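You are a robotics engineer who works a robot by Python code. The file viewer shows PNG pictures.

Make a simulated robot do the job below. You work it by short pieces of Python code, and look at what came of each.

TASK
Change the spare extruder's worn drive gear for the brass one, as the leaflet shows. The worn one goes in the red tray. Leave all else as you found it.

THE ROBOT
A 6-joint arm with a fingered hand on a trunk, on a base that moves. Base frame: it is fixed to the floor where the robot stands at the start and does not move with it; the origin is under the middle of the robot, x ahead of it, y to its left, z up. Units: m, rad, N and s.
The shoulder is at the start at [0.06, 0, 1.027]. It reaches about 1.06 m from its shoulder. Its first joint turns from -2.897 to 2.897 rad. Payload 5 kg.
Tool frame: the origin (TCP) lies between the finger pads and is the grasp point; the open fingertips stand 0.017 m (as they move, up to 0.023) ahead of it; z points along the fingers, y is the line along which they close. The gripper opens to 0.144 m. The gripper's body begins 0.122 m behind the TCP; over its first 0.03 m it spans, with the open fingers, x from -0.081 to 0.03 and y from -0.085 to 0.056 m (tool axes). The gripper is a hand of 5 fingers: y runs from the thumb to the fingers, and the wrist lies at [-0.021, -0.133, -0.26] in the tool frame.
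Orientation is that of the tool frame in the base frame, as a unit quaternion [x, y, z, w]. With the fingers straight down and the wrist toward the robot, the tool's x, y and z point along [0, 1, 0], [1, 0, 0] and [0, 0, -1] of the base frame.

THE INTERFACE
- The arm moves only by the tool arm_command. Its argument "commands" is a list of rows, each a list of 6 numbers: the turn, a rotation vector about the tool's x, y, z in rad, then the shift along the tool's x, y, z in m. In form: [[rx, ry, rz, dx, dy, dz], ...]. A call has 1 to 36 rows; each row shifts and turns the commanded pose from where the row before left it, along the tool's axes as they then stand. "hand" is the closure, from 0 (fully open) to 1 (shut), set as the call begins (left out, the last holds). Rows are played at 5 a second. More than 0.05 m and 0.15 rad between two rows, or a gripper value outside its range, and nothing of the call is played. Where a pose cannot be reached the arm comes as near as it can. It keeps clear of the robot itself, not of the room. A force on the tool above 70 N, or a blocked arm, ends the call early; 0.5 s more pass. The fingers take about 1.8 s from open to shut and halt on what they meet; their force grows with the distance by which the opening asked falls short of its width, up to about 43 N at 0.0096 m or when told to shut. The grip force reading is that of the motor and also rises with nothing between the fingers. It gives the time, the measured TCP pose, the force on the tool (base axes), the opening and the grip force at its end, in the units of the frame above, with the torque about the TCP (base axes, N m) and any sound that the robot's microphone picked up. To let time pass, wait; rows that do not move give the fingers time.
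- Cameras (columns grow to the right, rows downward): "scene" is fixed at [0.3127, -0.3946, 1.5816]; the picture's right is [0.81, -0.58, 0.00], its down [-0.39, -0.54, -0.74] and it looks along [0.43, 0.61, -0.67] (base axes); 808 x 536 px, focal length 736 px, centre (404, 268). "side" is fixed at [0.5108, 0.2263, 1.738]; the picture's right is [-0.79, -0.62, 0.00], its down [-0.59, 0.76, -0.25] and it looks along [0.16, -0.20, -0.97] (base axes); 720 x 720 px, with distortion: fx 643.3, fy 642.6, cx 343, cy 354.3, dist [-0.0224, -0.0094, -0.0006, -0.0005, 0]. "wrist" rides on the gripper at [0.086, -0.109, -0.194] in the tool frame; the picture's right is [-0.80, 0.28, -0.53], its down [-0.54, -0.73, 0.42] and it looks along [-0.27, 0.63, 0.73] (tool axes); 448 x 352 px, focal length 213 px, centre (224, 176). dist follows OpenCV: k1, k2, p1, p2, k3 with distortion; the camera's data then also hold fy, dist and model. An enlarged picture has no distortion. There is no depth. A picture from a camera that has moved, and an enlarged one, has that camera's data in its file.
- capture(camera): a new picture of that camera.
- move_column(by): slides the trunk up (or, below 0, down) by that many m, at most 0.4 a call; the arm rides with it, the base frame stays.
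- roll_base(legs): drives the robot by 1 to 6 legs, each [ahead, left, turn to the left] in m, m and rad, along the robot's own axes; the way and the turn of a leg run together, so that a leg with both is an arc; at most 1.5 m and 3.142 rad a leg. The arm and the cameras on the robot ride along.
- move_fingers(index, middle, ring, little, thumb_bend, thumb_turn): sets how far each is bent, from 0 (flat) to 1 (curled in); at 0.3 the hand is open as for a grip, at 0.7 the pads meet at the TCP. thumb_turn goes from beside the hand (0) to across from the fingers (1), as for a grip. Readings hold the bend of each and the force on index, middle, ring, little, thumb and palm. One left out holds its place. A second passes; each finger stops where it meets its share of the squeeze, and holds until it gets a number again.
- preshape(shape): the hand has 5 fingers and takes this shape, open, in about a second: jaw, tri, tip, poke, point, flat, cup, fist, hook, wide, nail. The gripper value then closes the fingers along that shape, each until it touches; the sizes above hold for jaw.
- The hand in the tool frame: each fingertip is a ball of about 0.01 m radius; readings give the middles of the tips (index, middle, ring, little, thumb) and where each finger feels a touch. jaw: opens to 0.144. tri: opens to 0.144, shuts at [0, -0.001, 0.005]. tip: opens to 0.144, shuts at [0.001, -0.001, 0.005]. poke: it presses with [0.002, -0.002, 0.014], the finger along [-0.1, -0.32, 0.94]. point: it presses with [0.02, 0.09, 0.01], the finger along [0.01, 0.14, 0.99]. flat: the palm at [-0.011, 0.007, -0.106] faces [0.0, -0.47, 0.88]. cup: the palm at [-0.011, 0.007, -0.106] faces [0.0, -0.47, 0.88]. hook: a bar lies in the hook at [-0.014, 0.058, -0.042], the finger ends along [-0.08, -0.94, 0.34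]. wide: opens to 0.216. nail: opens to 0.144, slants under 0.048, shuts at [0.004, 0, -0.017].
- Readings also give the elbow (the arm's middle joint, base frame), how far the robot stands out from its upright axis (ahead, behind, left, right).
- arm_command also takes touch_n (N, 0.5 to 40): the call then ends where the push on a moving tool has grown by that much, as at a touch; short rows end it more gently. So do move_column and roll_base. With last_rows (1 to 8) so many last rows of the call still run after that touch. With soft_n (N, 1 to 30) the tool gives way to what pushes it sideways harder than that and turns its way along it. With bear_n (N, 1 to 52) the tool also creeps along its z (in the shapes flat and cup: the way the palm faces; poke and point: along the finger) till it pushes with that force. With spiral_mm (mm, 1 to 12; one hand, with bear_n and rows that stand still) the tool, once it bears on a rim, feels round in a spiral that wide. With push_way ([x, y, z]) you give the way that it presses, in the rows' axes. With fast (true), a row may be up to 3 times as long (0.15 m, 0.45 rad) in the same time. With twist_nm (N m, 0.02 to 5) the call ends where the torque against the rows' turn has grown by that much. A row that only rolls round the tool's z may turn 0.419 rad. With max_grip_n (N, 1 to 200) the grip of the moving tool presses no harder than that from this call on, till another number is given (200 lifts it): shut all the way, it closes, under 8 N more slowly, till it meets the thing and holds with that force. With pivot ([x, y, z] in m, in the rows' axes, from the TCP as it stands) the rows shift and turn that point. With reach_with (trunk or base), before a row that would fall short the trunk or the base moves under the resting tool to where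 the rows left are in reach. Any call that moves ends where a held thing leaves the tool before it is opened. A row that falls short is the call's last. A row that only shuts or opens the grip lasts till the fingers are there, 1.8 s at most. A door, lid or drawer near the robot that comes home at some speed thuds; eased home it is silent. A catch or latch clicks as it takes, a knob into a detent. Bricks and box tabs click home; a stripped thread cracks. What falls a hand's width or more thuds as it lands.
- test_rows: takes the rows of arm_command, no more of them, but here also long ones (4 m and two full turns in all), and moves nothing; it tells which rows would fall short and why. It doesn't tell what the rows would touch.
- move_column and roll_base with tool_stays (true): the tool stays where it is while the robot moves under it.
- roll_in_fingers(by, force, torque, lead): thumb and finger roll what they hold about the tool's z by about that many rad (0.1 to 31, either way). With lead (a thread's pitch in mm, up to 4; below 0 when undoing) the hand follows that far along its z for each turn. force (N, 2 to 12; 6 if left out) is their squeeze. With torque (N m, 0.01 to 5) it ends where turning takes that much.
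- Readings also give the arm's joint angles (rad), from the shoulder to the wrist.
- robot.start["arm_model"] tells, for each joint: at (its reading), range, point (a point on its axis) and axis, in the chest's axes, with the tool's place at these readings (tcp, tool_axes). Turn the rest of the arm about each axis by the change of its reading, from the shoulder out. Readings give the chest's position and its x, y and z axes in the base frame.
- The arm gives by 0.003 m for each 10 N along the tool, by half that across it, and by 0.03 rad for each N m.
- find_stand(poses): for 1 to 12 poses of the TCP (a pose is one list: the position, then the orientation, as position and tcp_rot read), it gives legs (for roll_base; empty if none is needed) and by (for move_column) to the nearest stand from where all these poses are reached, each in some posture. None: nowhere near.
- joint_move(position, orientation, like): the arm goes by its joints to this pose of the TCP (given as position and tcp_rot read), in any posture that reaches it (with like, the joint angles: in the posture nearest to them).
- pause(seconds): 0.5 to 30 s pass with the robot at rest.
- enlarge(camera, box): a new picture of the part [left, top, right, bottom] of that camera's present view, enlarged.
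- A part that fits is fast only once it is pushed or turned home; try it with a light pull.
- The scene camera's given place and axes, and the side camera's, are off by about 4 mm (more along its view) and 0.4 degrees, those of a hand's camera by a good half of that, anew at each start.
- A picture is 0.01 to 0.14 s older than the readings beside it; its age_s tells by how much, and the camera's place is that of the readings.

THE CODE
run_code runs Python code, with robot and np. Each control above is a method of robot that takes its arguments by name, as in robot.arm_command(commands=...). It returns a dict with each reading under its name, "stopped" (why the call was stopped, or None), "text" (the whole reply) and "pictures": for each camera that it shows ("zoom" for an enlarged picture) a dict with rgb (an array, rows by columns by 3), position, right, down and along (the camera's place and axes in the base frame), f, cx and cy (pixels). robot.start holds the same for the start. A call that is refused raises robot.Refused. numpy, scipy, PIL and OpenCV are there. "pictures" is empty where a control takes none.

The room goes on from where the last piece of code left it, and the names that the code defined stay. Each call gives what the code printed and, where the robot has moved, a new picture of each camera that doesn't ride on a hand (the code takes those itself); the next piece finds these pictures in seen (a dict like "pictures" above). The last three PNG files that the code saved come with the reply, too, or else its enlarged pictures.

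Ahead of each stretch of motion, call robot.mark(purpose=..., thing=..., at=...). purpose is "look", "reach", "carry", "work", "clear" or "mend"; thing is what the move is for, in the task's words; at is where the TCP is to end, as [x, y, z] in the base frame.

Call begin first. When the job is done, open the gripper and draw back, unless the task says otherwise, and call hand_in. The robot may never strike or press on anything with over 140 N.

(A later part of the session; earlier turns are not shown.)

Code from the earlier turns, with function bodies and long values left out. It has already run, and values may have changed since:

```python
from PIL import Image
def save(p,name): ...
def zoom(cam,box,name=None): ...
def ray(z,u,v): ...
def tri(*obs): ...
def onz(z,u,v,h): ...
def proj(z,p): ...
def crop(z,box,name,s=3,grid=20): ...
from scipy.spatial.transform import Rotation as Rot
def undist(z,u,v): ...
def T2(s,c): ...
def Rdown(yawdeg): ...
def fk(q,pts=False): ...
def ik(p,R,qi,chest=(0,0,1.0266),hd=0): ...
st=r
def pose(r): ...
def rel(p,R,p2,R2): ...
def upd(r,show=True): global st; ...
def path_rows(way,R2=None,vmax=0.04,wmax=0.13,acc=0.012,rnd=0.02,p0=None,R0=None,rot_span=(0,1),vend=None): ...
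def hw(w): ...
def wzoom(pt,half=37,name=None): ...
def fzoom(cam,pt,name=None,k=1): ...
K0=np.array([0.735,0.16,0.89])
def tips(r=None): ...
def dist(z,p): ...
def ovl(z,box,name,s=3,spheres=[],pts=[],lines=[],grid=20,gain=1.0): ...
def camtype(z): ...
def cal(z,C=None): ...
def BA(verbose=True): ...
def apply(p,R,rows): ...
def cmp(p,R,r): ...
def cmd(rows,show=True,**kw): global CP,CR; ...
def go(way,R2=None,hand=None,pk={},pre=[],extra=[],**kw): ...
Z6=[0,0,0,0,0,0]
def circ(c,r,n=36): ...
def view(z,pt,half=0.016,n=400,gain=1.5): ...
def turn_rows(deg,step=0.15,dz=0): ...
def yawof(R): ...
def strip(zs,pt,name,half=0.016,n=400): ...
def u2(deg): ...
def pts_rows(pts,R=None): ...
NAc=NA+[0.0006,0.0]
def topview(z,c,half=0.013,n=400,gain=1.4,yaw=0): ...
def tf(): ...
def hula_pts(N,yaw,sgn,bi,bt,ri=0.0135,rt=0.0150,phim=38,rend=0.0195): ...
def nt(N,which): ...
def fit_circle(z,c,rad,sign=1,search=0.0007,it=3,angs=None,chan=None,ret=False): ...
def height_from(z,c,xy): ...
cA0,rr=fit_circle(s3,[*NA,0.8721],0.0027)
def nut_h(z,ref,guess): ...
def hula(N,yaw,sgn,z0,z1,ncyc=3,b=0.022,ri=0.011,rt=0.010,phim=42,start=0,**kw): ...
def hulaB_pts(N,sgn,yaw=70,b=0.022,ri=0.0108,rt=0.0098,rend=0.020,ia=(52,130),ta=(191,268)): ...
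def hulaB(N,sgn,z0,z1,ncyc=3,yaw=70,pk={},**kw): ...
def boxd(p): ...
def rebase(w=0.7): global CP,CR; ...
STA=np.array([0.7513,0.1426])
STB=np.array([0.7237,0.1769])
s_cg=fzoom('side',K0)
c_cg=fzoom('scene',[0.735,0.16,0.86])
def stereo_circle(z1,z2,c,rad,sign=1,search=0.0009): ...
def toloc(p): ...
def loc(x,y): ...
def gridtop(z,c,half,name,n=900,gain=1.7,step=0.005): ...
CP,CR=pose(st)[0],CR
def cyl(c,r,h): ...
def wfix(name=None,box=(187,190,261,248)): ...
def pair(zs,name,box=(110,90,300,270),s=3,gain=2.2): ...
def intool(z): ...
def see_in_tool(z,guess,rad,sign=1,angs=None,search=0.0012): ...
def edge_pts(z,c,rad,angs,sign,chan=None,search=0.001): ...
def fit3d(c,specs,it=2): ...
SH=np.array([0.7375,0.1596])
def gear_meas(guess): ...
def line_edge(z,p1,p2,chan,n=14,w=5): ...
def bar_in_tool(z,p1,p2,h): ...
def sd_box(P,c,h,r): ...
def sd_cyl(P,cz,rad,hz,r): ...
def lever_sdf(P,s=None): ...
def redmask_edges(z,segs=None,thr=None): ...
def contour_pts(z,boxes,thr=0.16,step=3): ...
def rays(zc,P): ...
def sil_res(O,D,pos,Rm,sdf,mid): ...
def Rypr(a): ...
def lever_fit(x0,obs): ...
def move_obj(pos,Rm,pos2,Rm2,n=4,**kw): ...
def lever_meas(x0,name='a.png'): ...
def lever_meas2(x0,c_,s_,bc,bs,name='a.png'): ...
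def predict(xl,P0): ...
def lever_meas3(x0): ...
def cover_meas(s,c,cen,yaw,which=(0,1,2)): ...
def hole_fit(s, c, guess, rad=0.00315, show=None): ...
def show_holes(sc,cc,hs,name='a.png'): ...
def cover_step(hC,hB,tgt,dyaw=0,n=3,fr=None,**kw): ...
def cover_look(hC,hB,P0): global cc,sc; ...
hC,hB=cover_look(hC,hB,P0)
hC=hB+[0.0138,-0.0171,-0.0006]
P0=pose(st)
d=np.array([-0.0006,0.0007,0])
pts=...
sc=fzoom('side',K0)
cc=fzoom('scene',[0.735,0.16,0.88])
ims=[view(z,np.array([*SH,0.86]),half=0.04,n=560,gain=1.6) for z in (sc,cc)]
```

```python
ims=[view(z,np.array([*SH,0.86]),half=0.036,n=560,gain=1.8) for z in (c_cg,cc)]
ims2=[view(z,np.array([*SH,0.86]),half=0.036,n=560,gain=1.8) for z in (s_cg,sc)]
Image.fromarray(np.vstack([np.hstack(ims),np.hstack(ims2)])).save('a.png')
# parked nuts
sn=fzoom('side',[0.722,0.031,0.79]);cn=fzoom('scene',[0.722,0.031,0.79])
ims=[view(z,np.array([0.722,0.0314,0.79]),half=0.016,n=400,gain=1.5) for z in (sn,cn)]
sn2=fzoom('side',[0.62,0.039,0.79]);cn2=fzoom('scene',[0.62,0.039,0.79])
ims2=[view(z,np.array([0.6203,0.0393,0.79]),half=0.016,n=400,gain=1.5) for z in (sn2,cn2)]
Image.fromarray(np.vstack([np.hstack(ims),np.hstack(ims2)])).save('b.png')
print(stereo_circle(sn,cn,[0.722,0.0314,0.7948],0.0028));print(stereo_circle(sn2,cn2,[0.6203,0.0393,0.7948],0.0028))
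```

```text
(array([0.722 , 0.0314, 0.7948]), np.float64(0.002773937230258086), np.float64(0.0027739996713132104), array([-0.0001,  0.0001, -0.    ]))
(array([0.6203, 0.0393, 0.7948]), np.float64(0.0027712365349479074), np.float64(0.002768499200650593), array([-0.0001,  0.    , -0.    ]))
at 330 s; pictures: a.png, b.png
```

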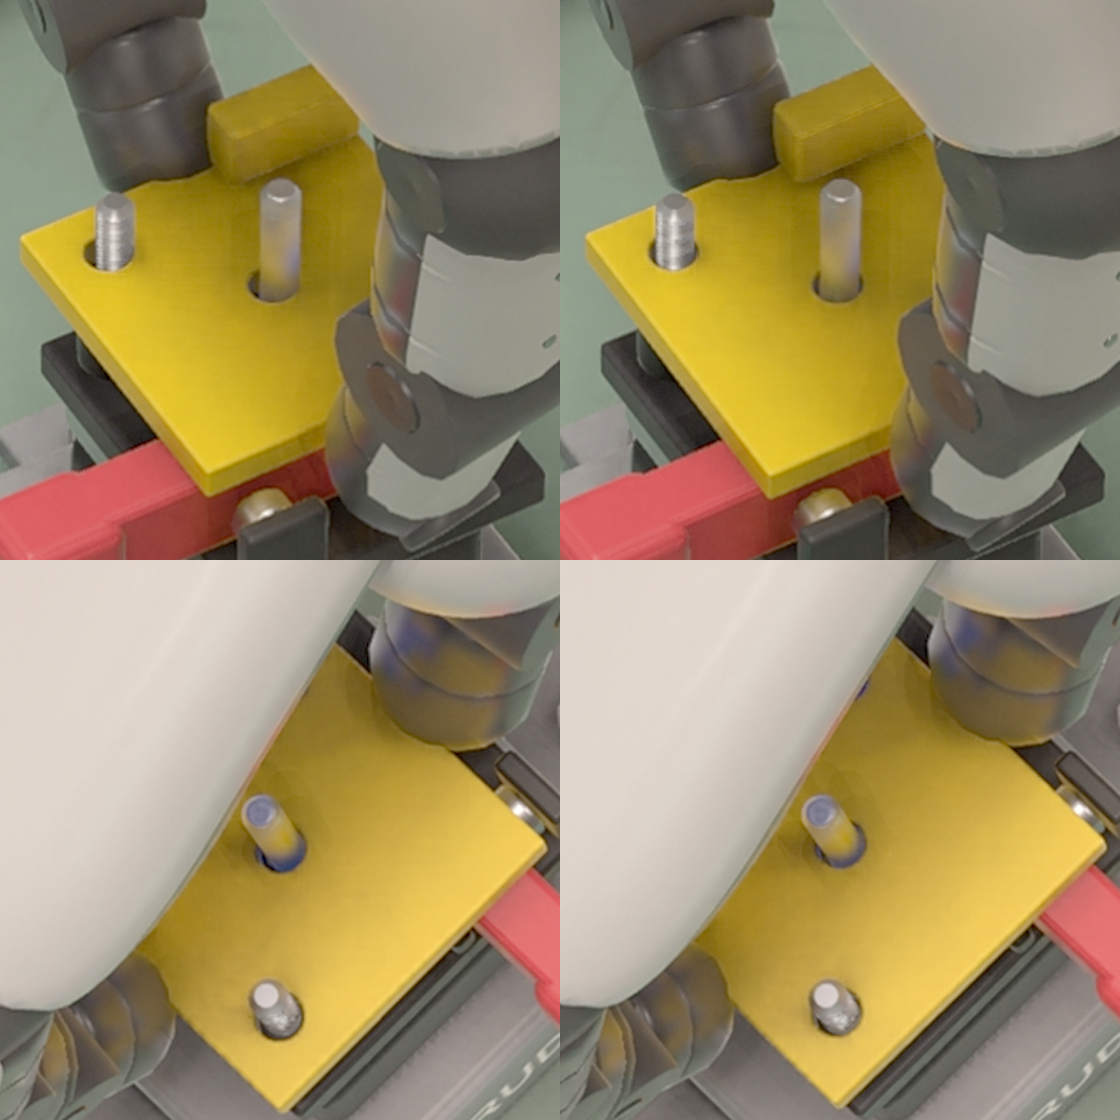

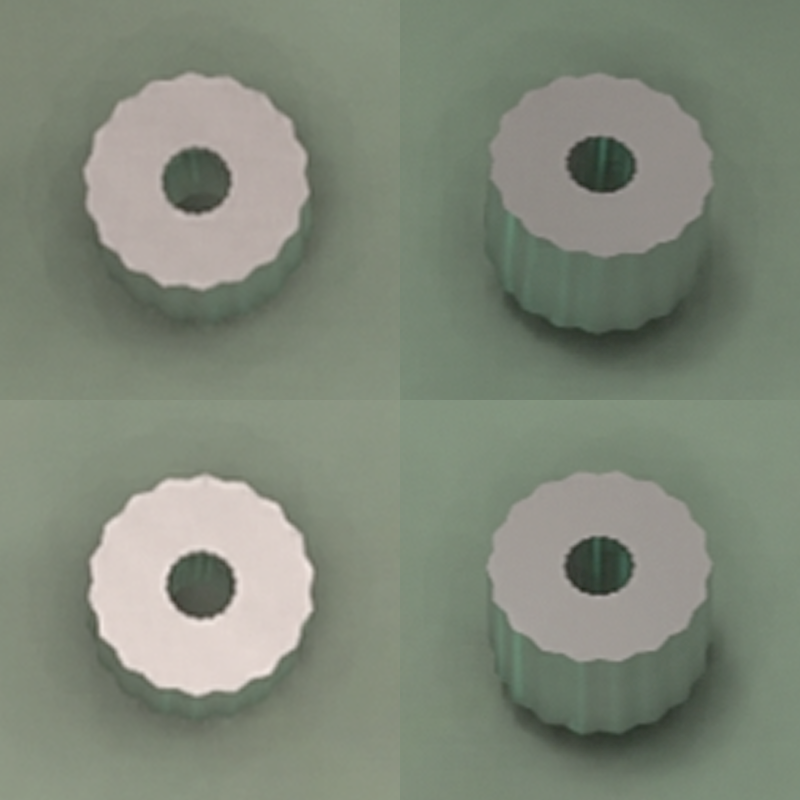

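```python
robot.mark(purpose='clear',thing='yellow cover',at=[0.739,0.160,0.90])
rebase()
p=CP.copy()
r=go([[p[0],p[1],0.899]],hand=hw(0.058),pre=[Z6,Z6],pk=dict(acc=0.008,vend=0.02))
NPA=np.array([0.7220,0.0314]);NPB=np.array([0.6203,0.0393])
robot.mark(purpose='reach',thing='first thumb nut',at=[0.7222,0.0318,0.798])
r=go([[p[0],p[1]-0.004,0.908],[0.725,0.06,0.895],[*NPA,0.85],[*NPA,0.822]],Rdown(84),hand=hw(0.029),pk=dict(rnd=[0.008,0.04,0.02],vend=0.006))
print(tips(),np.mean(tips(),0))
sc=fzoom('side',K0);cc=fzoom('scene',[0.735,0.16,0.88])
ims=[view(z,np.array([*SH,0.86]),half=0.04,n=560,gain=1.6) for z in (sc,cc)]
Image.fromarray(np.hstack(ims)).save('b.png')
```

```text
t=332.2 p=[0.7381 0.161  0.8982] yaw=83.2 z_ax=[-0.0016  0.0061 -1.    ] F=[-1.1, -0.2, -0.6] T=[-0.01, -0.01, -0.01] w=0.0574 ff=0.0 fs=[0.1, 0.0, 0.1, 0.0, 0.1, 0.0] stop=None
   index [0.     0.0393 0.0062] thumb [-0.0004 -0.0402  0.004 ]
   > joints allow a turn about the tool's z of: [3.491, -0.698]
  meas-cmd [-0.0006  0.0005 -0.0008] [0.0051 0.0012 0.003 ]
t=334.5 p=[0.7211 0.0308 0.8202] yaw=83.7 z_ax=[-0.0041 -0.0018 -1.    ] F=[-0.4, -0.3, -0.1] T=[0.02, 0.01, -0.02] w=0.029 ff=0.1 fs=[0.0, 0.0, 0.0, 0.0, 0.0, 0.0] stop=None
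   index [-0.0001  0.0246  0.0063] thumb [-0.0006 -0.025   0.0041]
   > joints allow a turn about the tool's z of: [1.222, -0.524]
  meas-cmd [-0.0009 -0.0006 -0.0018] [-0.0018  0.0041 -0.0054]
(array([0.7239, 0.0552, 0.8138]), array([0.7189, 0.0059, 0.8162])) [0.7214 0.0306 0.815 ]
at 334 s; pictures: scene, side, b.png
```

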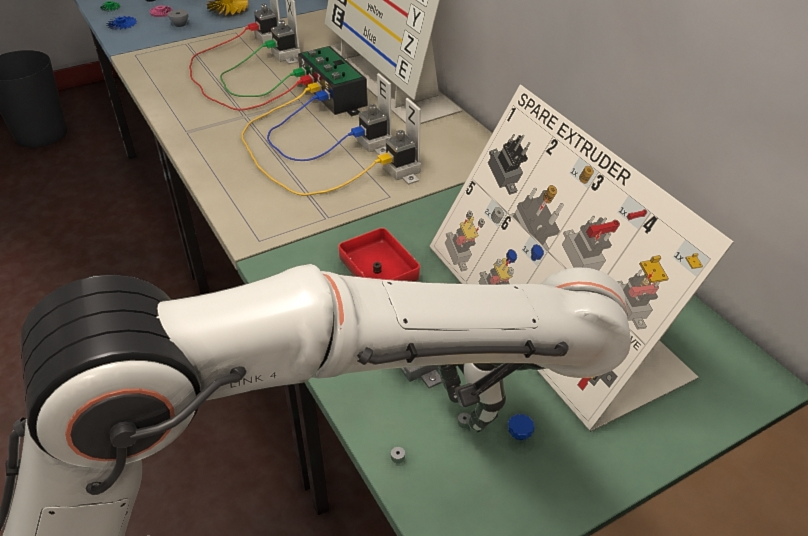

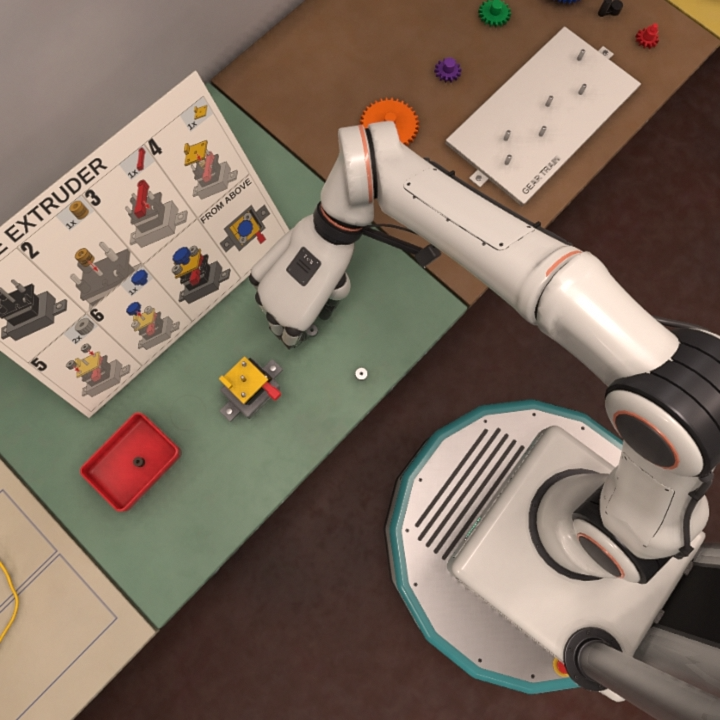

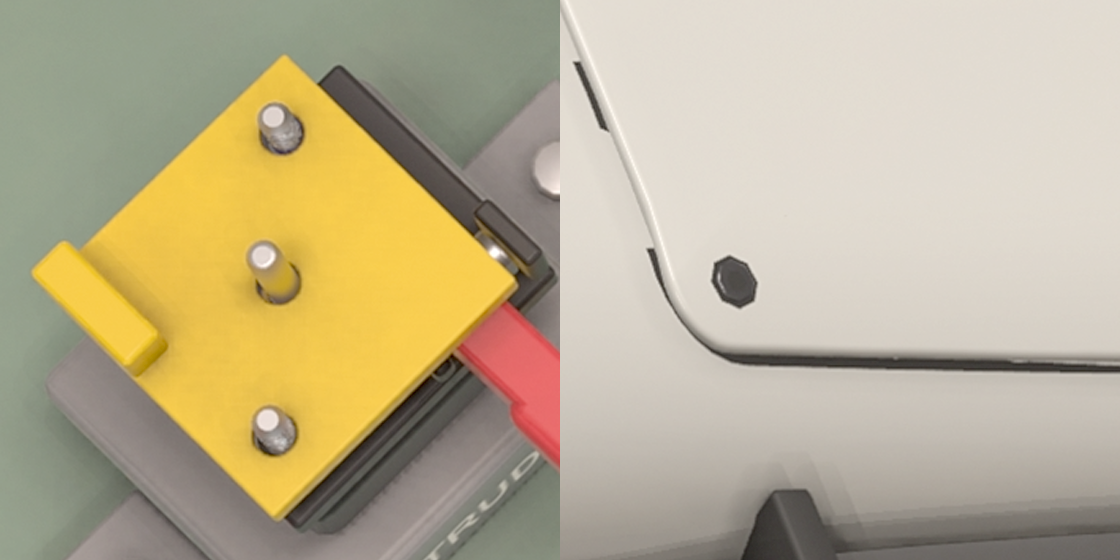

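```python
d=np.r_[NPA-np.mean(tips(),0)[:2],0]*0.8
z0=pose(st)[0][2]
pts=[CP+d*0.6+[0,0,-0.004],CP+d+[0,0,-0.010],CP+d+[0,0,-0.016],CP+d+[0,0,-0.020],CP+d+[0,0,-0.0225],CP+d+[0,0,-0.0245]]
r=cmd(pts_rows(pts),touch_n=2.5)
print(tips(),np.mean(tips(),0))
cn=fzoom('scene',[0.722,0.031,0.79]);wn=wzoom(np.array([*NPA,0.795]),half=30)
Image.fromarray(np.hstack([view(z,np.array([*NPA,0.795]),half=0.03,n=500,gain=1.8) for z in (cn,wn)])).save('a.png')
```

```text
t=336.6 p=[0.7206 0.0325 0.7983] yaw=83.7 z_ax=[-0.0021 -0.0019 -1.    ] F=[0.9, 0.8, 0.1] T=[-0.03, 0.02, -0.02] w=0.029 ff=0.0 fs=[0.2, 0.0, 0.1, 0.0, 0.0, 0.0] stop=stopped in row 6: the force on the tool changed by as much as was asked; the commanded pose now lies on the row's line, as far along as the tool got
   index [-0.0001  0.0246  0.0063] thumb [-0.0006 -0.025   0.0041]
   > joints allow a turn about the tool's z of: [1.222, -0.698]
   > stopped in row 6: the force on the tool changed by as much as was asked; the commanded pose now lies on the row's line, as far along as the tool got
  meas-cmd [-0.0019  0.0004  0.    ] [-0.0019  0.0021 -0.0054]
(array([0.7234, 0.0569, 0.7919]), array([0.7184, 0.0076, 0.7943])) [0.7209 0.0323 0.7931]
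at 337 s; pictures: scene, side, a.png
```

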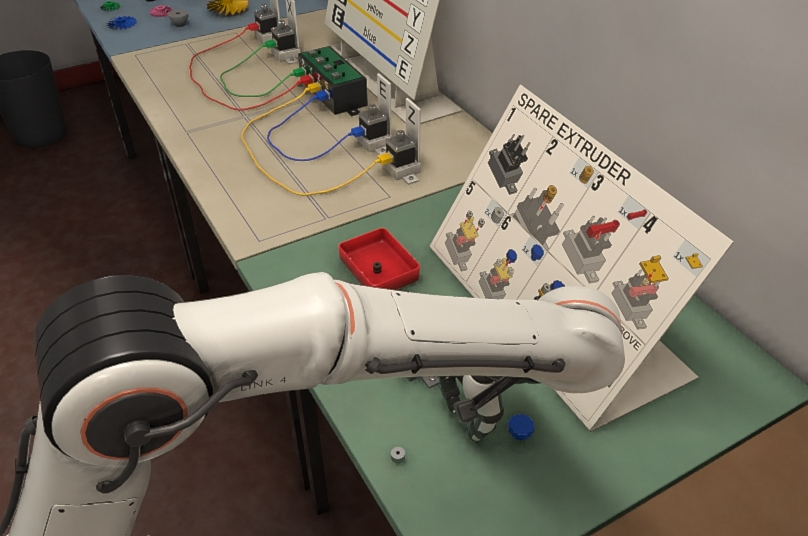

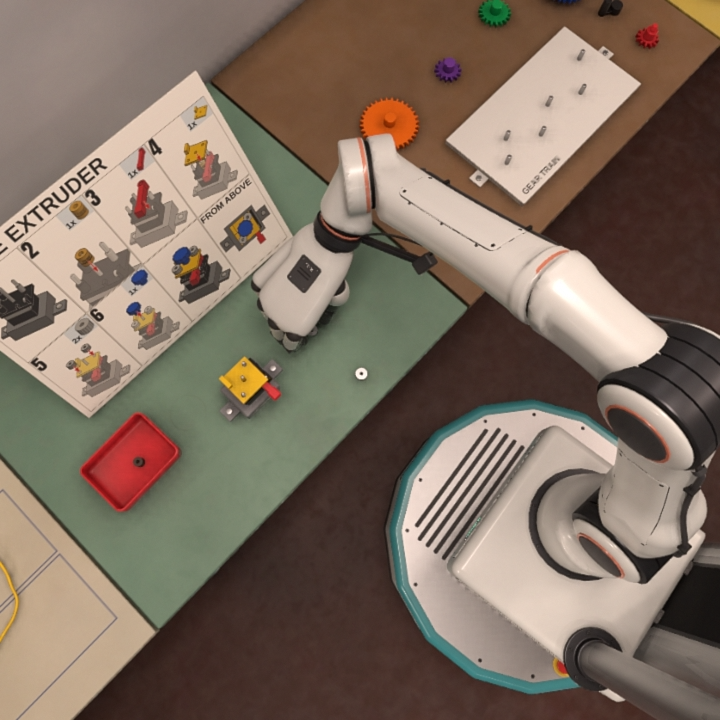

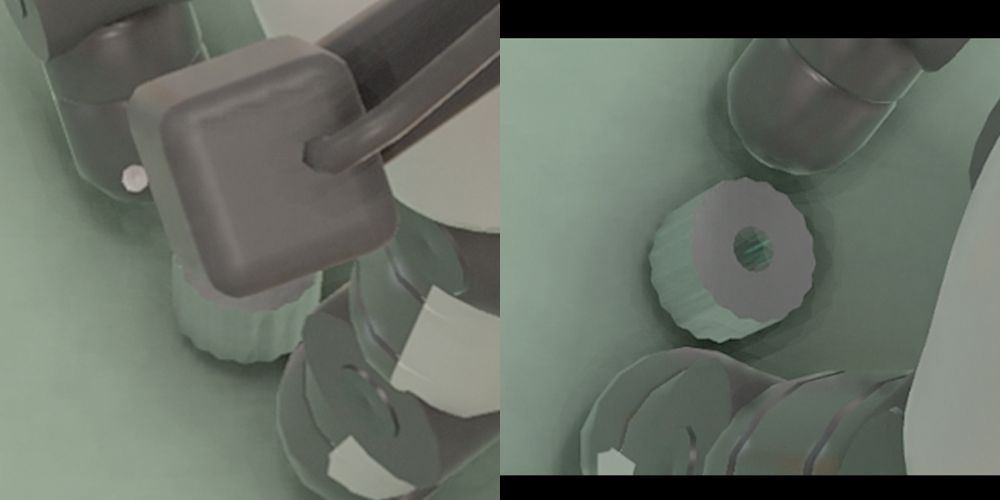

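```python
rows=pts_rows([CP+[0.001,-0.0005,0.0]])+[Z6]*4
r=cmd(rows,hand=1.0,max_grip_n=7)
print(tips(),np.mean(tips(),0))
cn=fzoom('scene',[0.722,0.031,0.79]);wn=wzoom(np.array([*NPA,0.795]),half=30)
Image.fromarray(np.hstack([view(z,np.array([*NPA,0.795]),half=0.025,n=500,gain=1.8) for z in (cn,wn)])).save('a.png')
```

```text
t=338.0 p=[0.7224 0.0302 0.799 ] yaw=83.7 z_ax=[-0.0021 -0.0019 -1.    ] F=[0.1, 0.7, -0.2] T=[0.03, -0.02, 0.0] w=0.0149 ff=7.0 fs=[5.8, 0.0, 0.0, 0.0, 5.7, 0.1] stop=None
   index [0.0008 0.0163 0.0052] thumb [-0.0002 -0.0162  0.0043]
   > mean force: [-0.02, -0.01, -0.14]
   > touch: [[0.0012, 0.0079, 0.0044], -, -, -, [-0.0004, -0.008, 0.0056]]
   > joints allow a turn about the tool's z of: [1.222, -0.698]
  meas-cmd [-0.0011 -0.0014  0.0007] [-0.0019  0.0021 -0.0054]
(array([0.7234, 0.0465, 0.7938]), array([0.7208, 0.0141, 0.7947])) [0.7221 0.0303 0.7943]
at 338 s; pictures: scene, side, a.png
```

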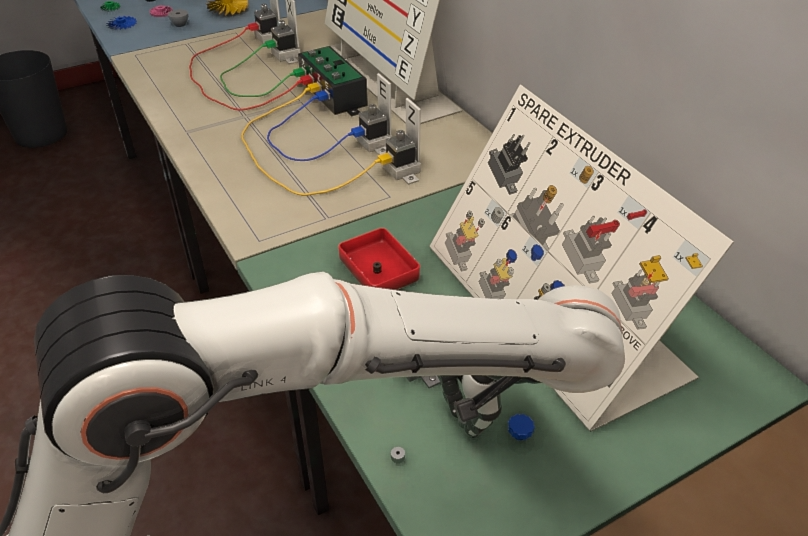

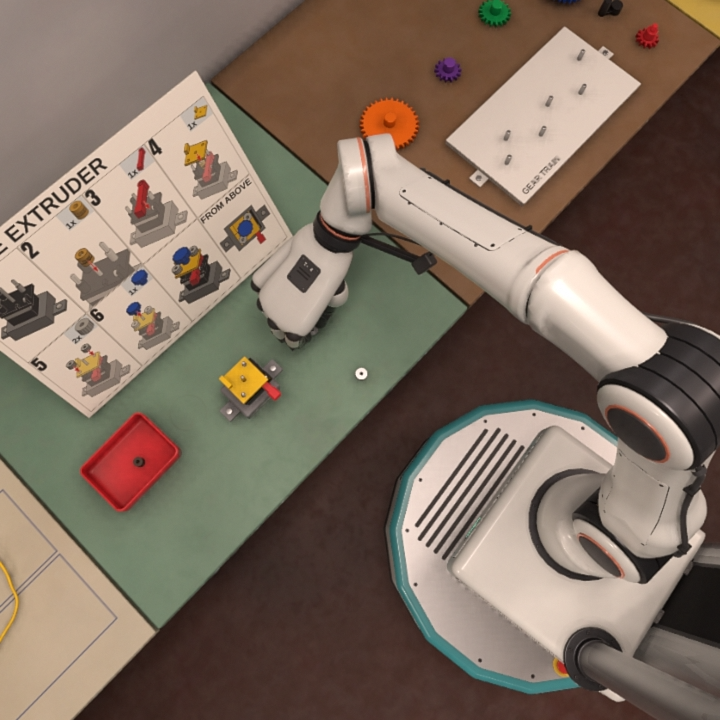

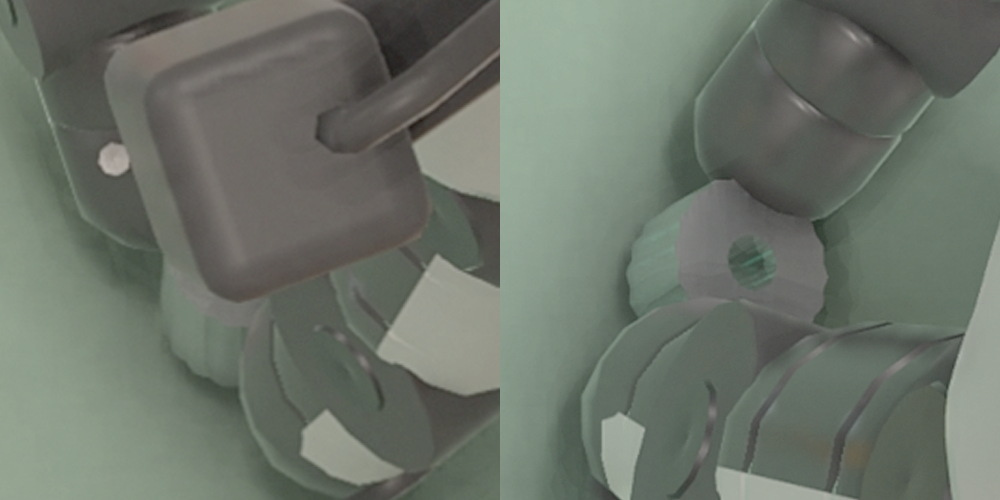

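```python
robot.mark(purpose='carry',thing='first thumb nut onto the far stud',at=[0.7515,0.1426,0.879])
w_before=wfix()
rebase(0.8)
T=np.r_[STA+[0.0002,0],0.889]
r=go([[CP[0],CP[1],0.85],[0.742,0.09,0.903],[T[0],T[1],0.903],T],Rdown(84),pk=dict(rnd=[0.025,0.035,0.012],acc=0.008,vend=0.005))
pm,Rm=pose(st)
sc=fzoom('side',K0);cc=fzoom('scene',[0.735,0.16,0.88]);w_after=wfix()
ims=[view(z,np.array([*STA,0.878]),half=0.025,n=560,gain=1.8) for z in (sc,cc)]
Image.fromarray(np.hstack(ims)).save('b.png')
Image.fromarray(np.hstack([(255*(z['rgb']/255.)**(1/1.8)).astype(np.uint8) for z in (w_before,w_after)])).save('a.png')
c,rr=fit_circle(sc,[*np.mean(tips(),0)[:2],pm[2]-0.0042],0.0028,search=0.0012);print(c,rr,c[:2]-STA,np.mean(tips(),0))
```

```text
t=340.7 p=[0.7529 0.1428 0.8885] yaw=83.7 z_ax=[-0.0021 -0.0019 -1.    ] F=[0.2, 0.3, 0.2] T=[-0.01, 0.01, -0.02] w=0.0149 ff=7.1 fs=[5.6, 0.1, 0.0, 0.0, 5.6, 0.0] stop=None
   index [0.0008 0.0163 0.0052] thumb [-0.0002 -0.0162  0.0043]
   > touch: [[0.0009, 0.0083, 0.0046], -, -, -, [-0.0001, -0.0075, 0.0043]]
   > joints allow a turn about the tool's z of: [3.665, -0.698]
  meas-cmd [ 0.0014  0.0002 -0.0005] [-0.0019  0.0021 -0.0054]
[0.752  0.1428 0.8843] 0.0022904416067887207 [0.0007 0.0002] [0.7526 0.1429 0.8838]
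at 341 s; pictures: scene, side, b.png, a.png
```

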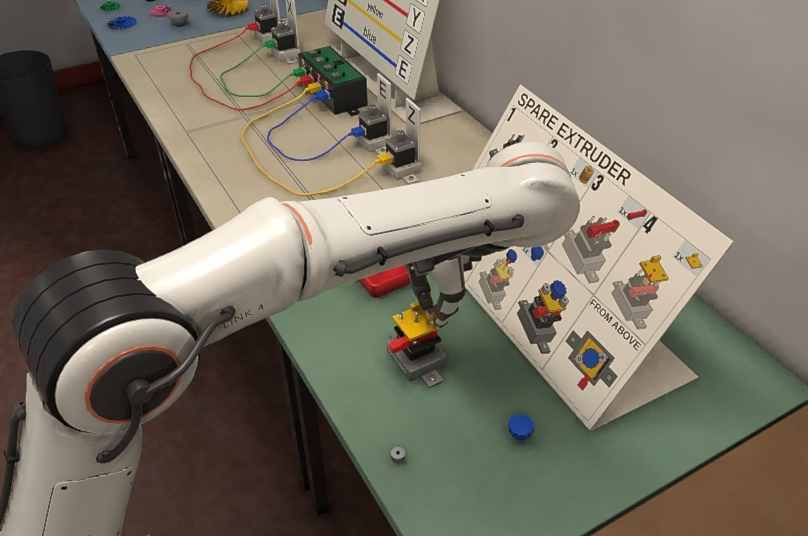

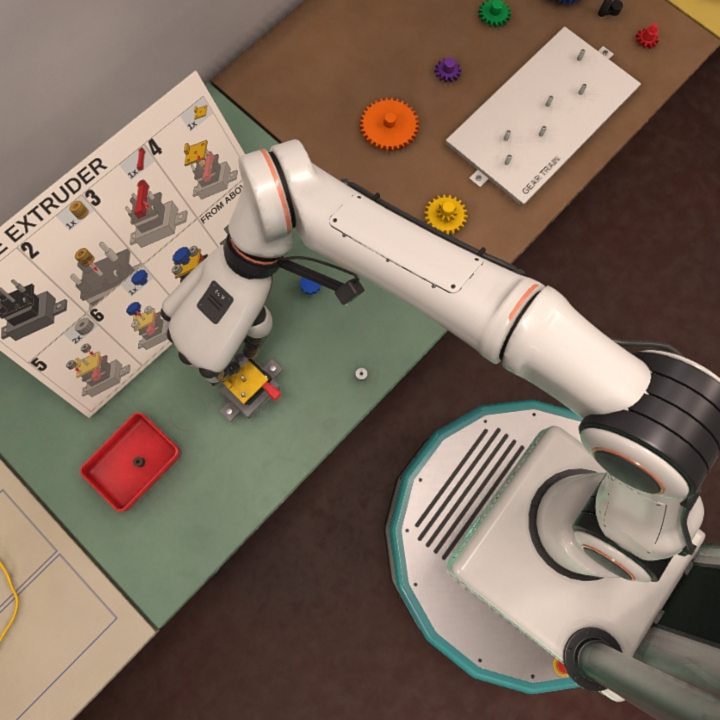

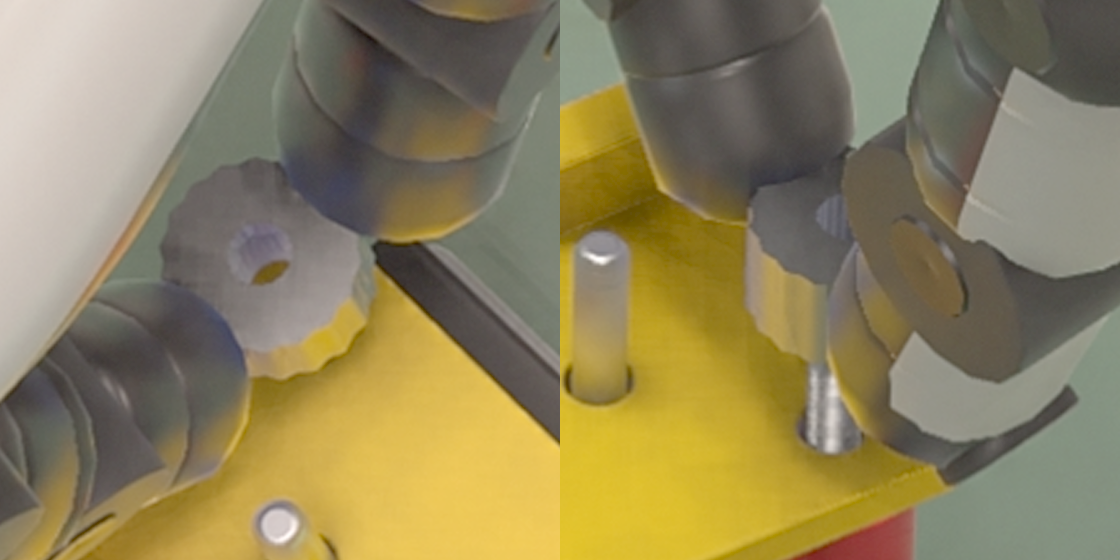

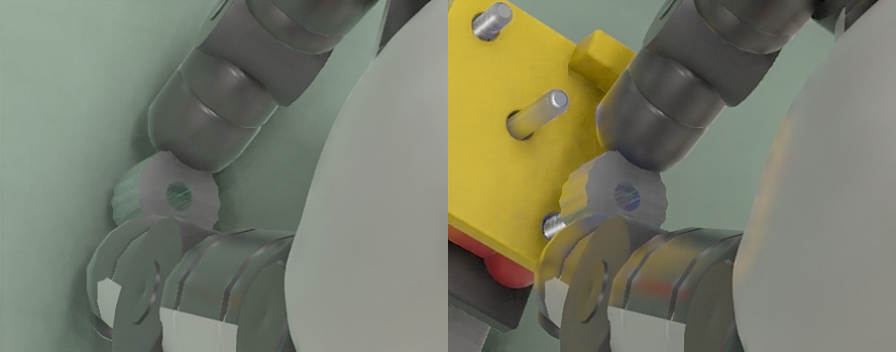

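```python
def vpx(z,pt,half,n,x,y):
    z=cal(z);u,v=proj(z,pt);s=z['f']/dist(z,pt)*half*2/n
    return u+s*(x-(n-1)/2),v+s*(y-(n-1)/2)
pt=np.array([*STA,0.878])
a=vpx(sc,pt,0.025,560,261,254);b=vpx(cc,pt,0.025,560,847-560,215)
c3,res=tri((cal(sc),*a),(cal(cc),*b));print(c3,res,c3[:2]-STA)
def show_nut(sc,cc,c3,name='a.png',extra=[]):
    ims=[]
    for z in (sc,cc):
        u,v=proj(cal(z),c3+[0,0,-0.005]);ims.append(ovl(cal(z),(int(u-70),int(v-70),int(u+70),int(v+70)),None,4,lines=[circ(c3,0.0028),circ(c3,0.00875),circ(c3-[0,0,0.0108],0.00875)]+extra,gain=1.8,grid=0))
    Image.fromarray(np.hstack(ims)).save(name)
show_nut(sc,cc,c3)
```

```text
[0.7519 0.1426 0.8858] [array([-0.,  0., -0.]), array([ 0., -0.,  0.])] [ 0.0006 -0.    ]
at 341 s; pictures: a.png
```

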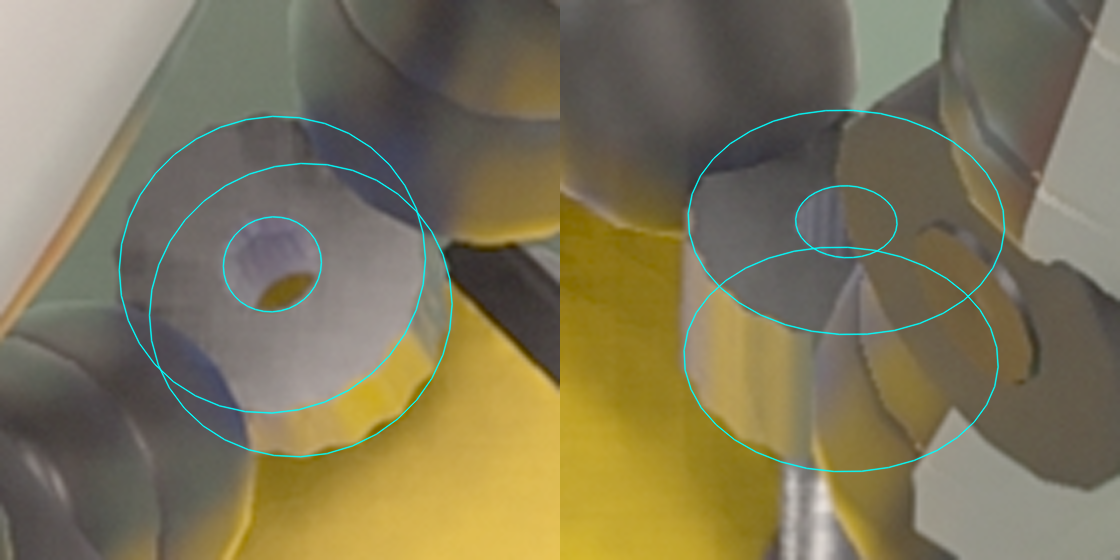

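```python
offA=c3-pose(st)[0]
d=np.array([-0.0005,0,0])
pts=[CP+d*0.7+[0,0,-0.0015],CP+d+[0,0,-0.004],CP+d+[0,0,-0.0065],CP+d+[0,0,-0.009],CP+d+[0,0,-0.011],CP+d+[0,0,-0.013]]
r=cmd(pts_rows(pts),touch_n=2.5)
sc=fzoom('side',K0);cc=fzoom('scene',[0.735,0.16,0.88])
g=pose(st)[0]+offA;print(g,g[:2]-STA)
show_nut(sc,cc,g)
```

```text
t=342.5 p=[0.7511 0.1435 0.8781] yaw=83.7 z_ax=[-0.0021 -0.0019 -1.    ] F=[0.4, 0.8, 1.2] T=[-0.05, -0.01, -0.02] w=0.0149 ff=7.0 fs=[5.8, 0.1, 0.0, 0.0, 6.1, 0.0] stop=stopped in row 6: the force on the tool changed by as much as was asked; the commanded pose now lies on the row's line, as far along as the tool got
   index [0.0008 0.0163 0.0052] thumb [-0.0002 -0.0162  0.0043]
   > touch: [[0.0005, 0.0083, 0.0053], -, -, -, [-0.0003, -0.008, 0.0034]]
   > joints allow a turn about the tool's z of: [3.665, -0.698]
   > stopped in row 6: the force on the tool changed by as much as was asked; the commanded pose now lies on the row's line, as far along as the tool got
  meas-cmd [0.0001 0.0009 0.    ] [-0.0019  0.0021 -0.0054]
[0.7501 0.1433 0.8754] [-0.0012  0.0007]
at 343 s; pictures: scene, side, a.png
```

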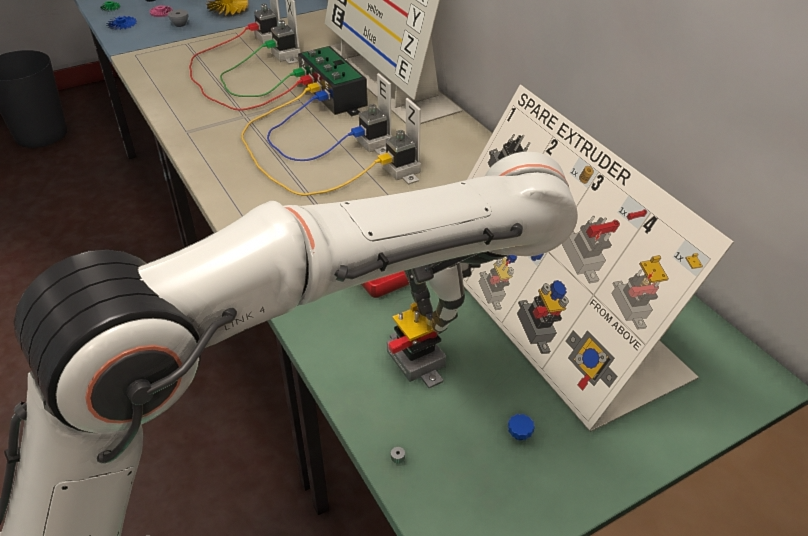

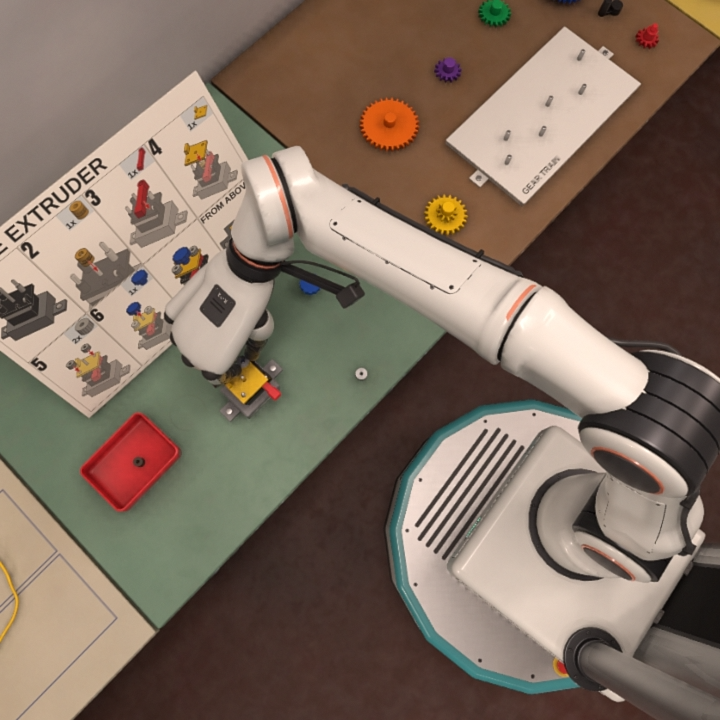

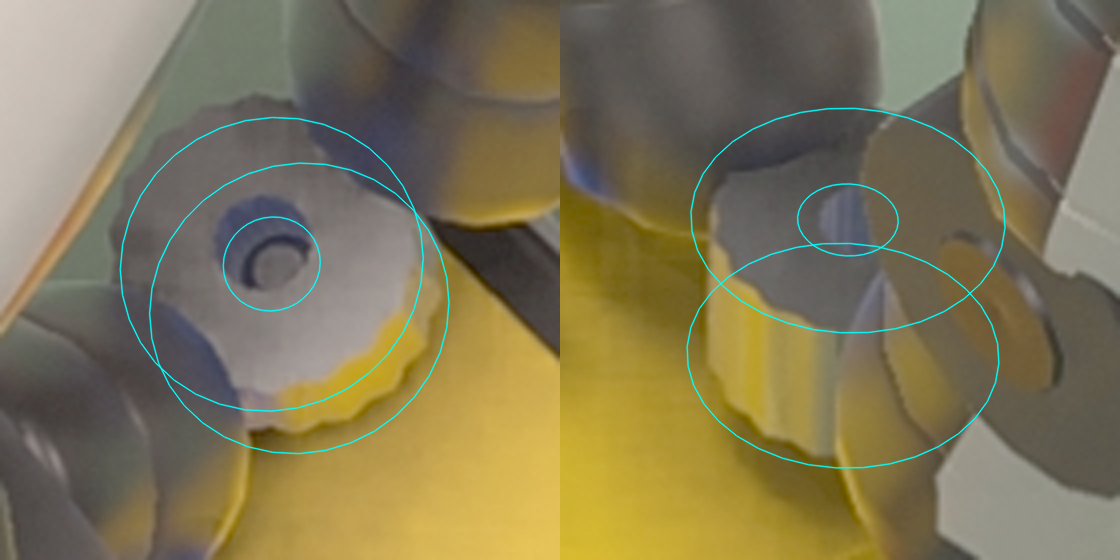

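```python
robot.mark(purpose='work',thing='first thumb nut: start the thread and run it down',at=[0.7519,0.1428,0.878])
def turn_to(yaw,dp=(0,0,0),step=0.15):
    y0=np.degrees(np.arctan2(CR[1,1],CR[0,1]));tr=turn_rows(yaw-y0,step)
    fr=np.cumsum([r[2] for r in tr]);fr=fr/fr[-1];rows=[];p,R=CP,CR
    for i,f in enumerate(fr):
        q=CP+np.array(dp)*np.r_[min(1,(i+1)/2),min(1,(i+1)/2),f];Rq=Rot.from_rotvec([0,0,np.radians(yaw-y0)*f]).as_matrix()@CR
        rows.append(rel(p,R,q,Rq));p,R=q,Rq
    return rows
r=cmd(turn_to(39,(0.0007,-0.0005,-0.0003))+[Z6,Z6],twist_nm=0.12)
sc=fzoom('side',K0)
Image.fromarray(view(sc,np.array([*STA,0.875]),half=0.025,n=560,gain=1.8)).save('a.png')
print(nut_h(sc,cA0,0.875))
```

```text
t=344.4 p=[0.7521 0.1439 0.8776] yaw=39.1 z_ax=[ 0.0054 -0.0026 -1.    ] F=[-2.6, -1.6, 0.7] T=[-0.02, 0.0, 0.04] w=0.0149 ff=6.9 fs=[4.7, 0.0, 0.0, 0.0, 7.2, 0.0] stop=None
   index [0.0008 0.0163 0.0052] thumb [ 0.0002 -0.0182  0.0034]
   > mean force: [-0.86, -0.27, 0.28]
   > touch: [[-0.0003, 0.0075, 0.0046], -, -, -, [0.0012, -0.009, 0.0043]]
   > joints allow a turn about the tool's z of: [2.793, -1.571]
  meas-cmd [ 0.0004  0.0018 -0.0002] [-0.0026 -0.0054  0.0013]
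(np.float64(0.8749601804077406), np.float64(0.00279314022293718))
at 344 s; pictures: scene, side, a.png
```

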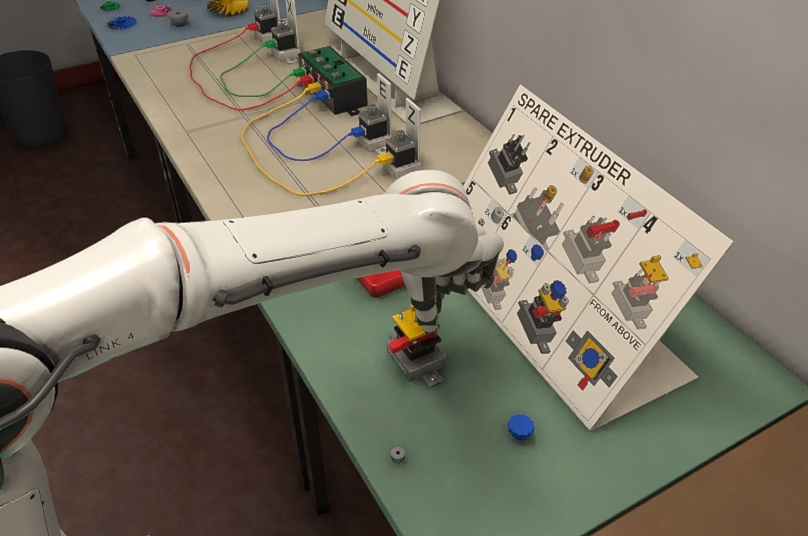

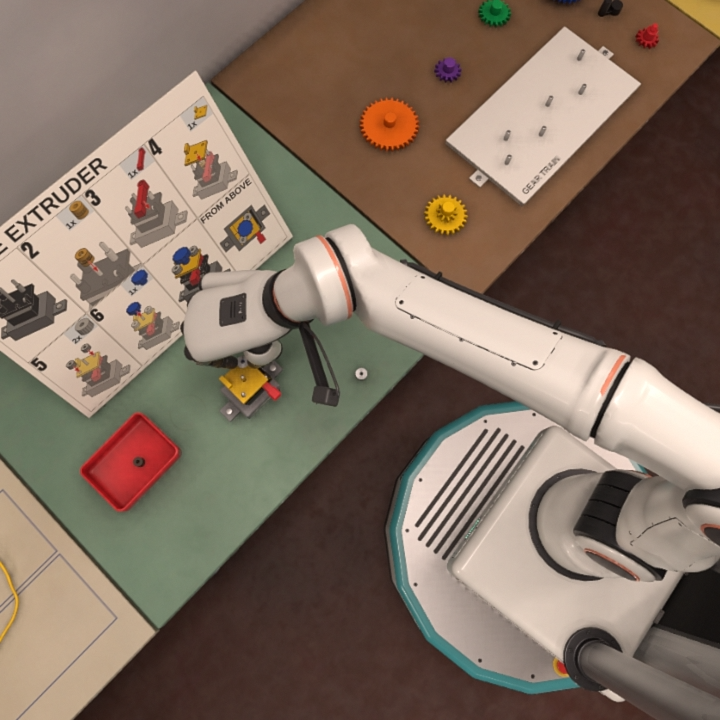

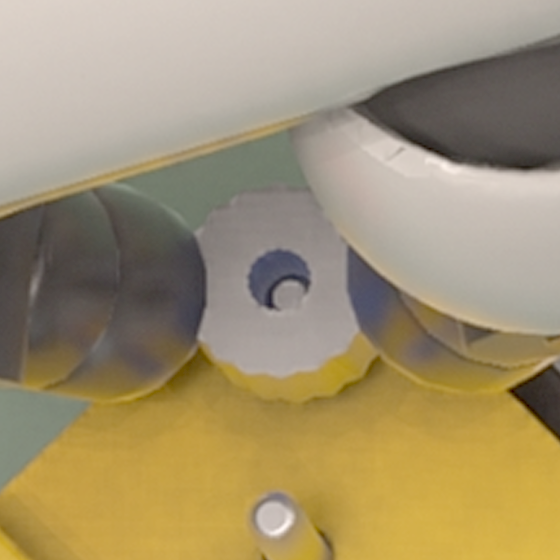

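```python
rebase(0.6)
pts=(hula_pts(NAc,39,-1,0.022,0.022,0.011,0.010,42)*3)[3:]
P3=[[*p,z] for p,z in zip(pts,np.linspace(0.8776,0.8770,len(pts)))]
r=cmd([Z6]+pts_rows(P3,Rdown(39)),hand=float(hw(0.022)))
sc=fzoom('side',K0)
Image.fromarray(view(sc,np.array([*STA,0.875]),half=0.025,n=560,gain=1.8)).save('a.png')
print(nut_h(sc,cA0,0.8745))
```

```text
t=352.3 p=[0.7499 0.1552 0.8788] yaw=38.9 z_ax=[ 0.0018 -0.0009 -1.    ] F=[0.5, -3.1, 1.1] T=[0.01, -0.03, -0.06] w=0.0229 ff=0.1 fs=[2.8, 0.0, 0.0, 0.0, 1.8, 0.1] stop=None
   index [0.001  0.0206 0.0048] thumb [ 0.0045 -0.0185  0.0026]
   > touch: [[0.008, 0.0216, 0.0089], -, -, -, [-0.0003, -0.0117, 0.0045]]
   > joints allow a turn about the tool's z of: [2.793, -1.571]
  meas-cmd [ 0.0003 -0.0021  0.0018] [-0.0009 -0.0018 -0.0014]
(np.float64(0.8745760821110732), np.float64(0.0023115395564502965))
at 352 s; pictures: scene, side, a.png
```

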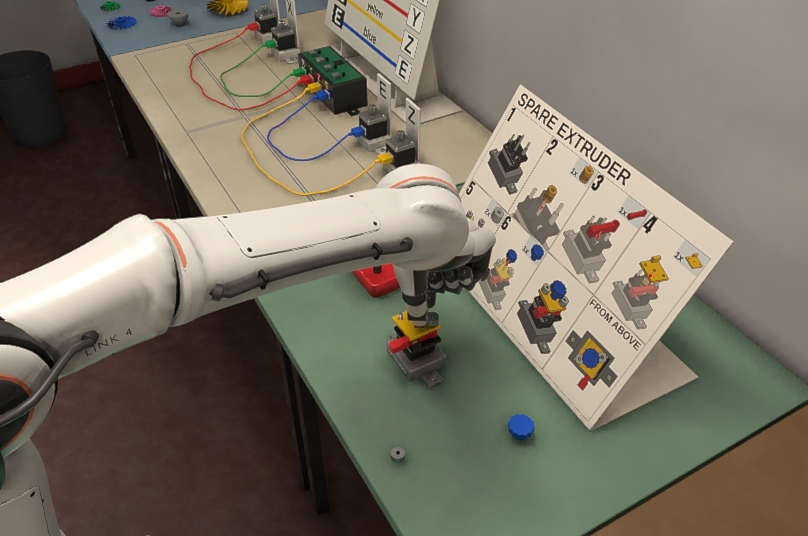

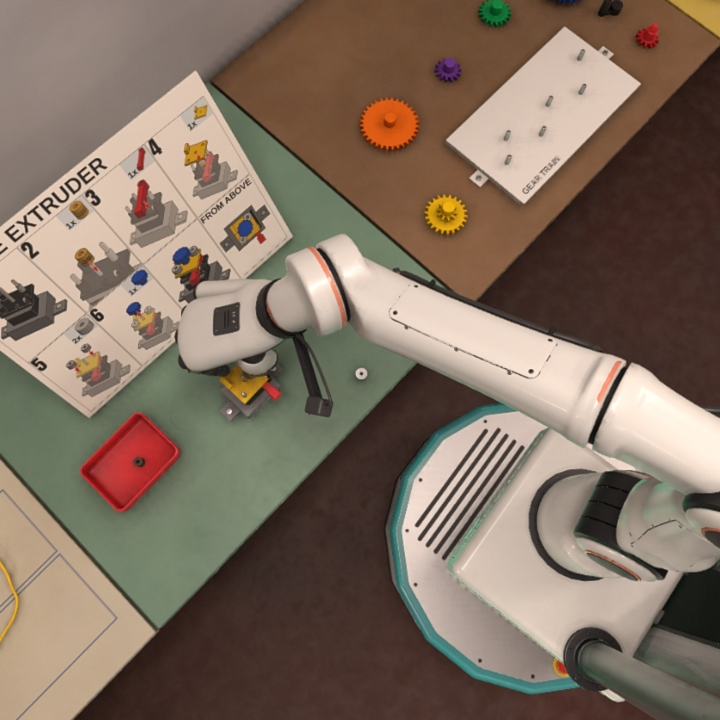

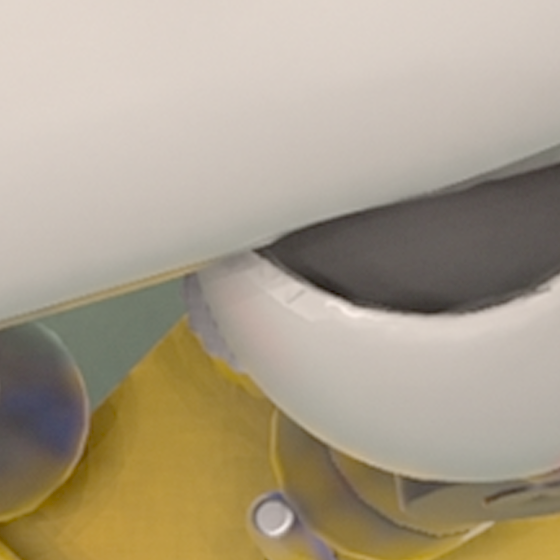

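```python
def strokesA(N,yaw=39,b=0.022,ri=0.011,rt=0.010,rend=0.0195,pa=31,pb=50):
    f=(1-np.array([-1,-0.7,-0.25,0.25,0.7,1]))/2;wt=np.array([1,0.12,0,0,0.12,1])
    I=[N+(ri+d*(rend-ri))*u2(yaw-pb+k*(pa+pb))-b*u2(yaw) for k,d in zip(f,wt)]        # +pa -> -pb (clockwise)
    T=[N+(rt+d*(rend-rt))*u2(yaw+180-pa+k*(pa+pb))+b*u2(yaw) for k,d in zip(f,wt)]    # 180+pb -> 180-pa
    return I,T
I,T=strokesA(NAc)
print(np.round([(p-NAc)@np.column_stack([u2(39),u2(129)]) for p in I+T],4))
def run_pts(pts,yaw,z0,z1,**kw):
    P3=[[*p,z] for p,z in zip(pts,np.linspace(z0,z1,len(pts)))]
    return cmd(pts_rows(P3,Rdown(yaw)),**kw)
def look_nut(N,ref,guess):
    global sc
    sc=fzoom('side',K0);h,rr=nut_h(sc,ref,guess);print('nut top',round(h,5),round(rr,5))
    Image.fromarray(view(sc,np.array([*N,0.873]),half=0.025,n=560,gain=1.8)).save('a.png');return h
r=run_pts(I+T+I+T+I,39,0.8772,0.8768)
h=look_nut(STA,cA0,0.874)
```

```text
[[-0.0053  0.01  ]
 [-0.0106  0.0039]
 [-0.011   0.0001]
 [-0.0116 -0.0037]
 [-0.0125 -0.0074]
 [-0.0095 -0.0149]
 [ 0.0095 -0.0149]
 [ 0.0132 -0.0068]
 [ 0.0126 -0.0034]
 [ 0.012   0.0001]
 [ 0.0115  0.0036]
 [ 0.0053  0.01  ]]
t=358.8 p=[0.7538 0.1233 0.8774] yaw=39.0 z_ax=[-0.0019  0.0053 -1.    ] F=[1.6, -0.1, 0.0] T=[0.03, -0.02, -0.02] w=0.0222 ff=0.0 fs=[1.5, 0.1, 0.0, 0.0, 0.1, 0.0] stop=None
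   index [0.0014 0.0179 0.0048] thumb [ 0.     -0.0231  0.0044]
   > touch: [[0.0094, 0.0148, 0.0062], -, -, -, -]
   > joints allow a turn about the tool's z of: [2.967, -1.571]
  meas-cmd [-0.0002 -0.0016  0.0006] [ 0.0053  0.0019 -0.0005]
nut top 0.87372 0.00279
at 359 s; pictures: scene, side, a.png
```

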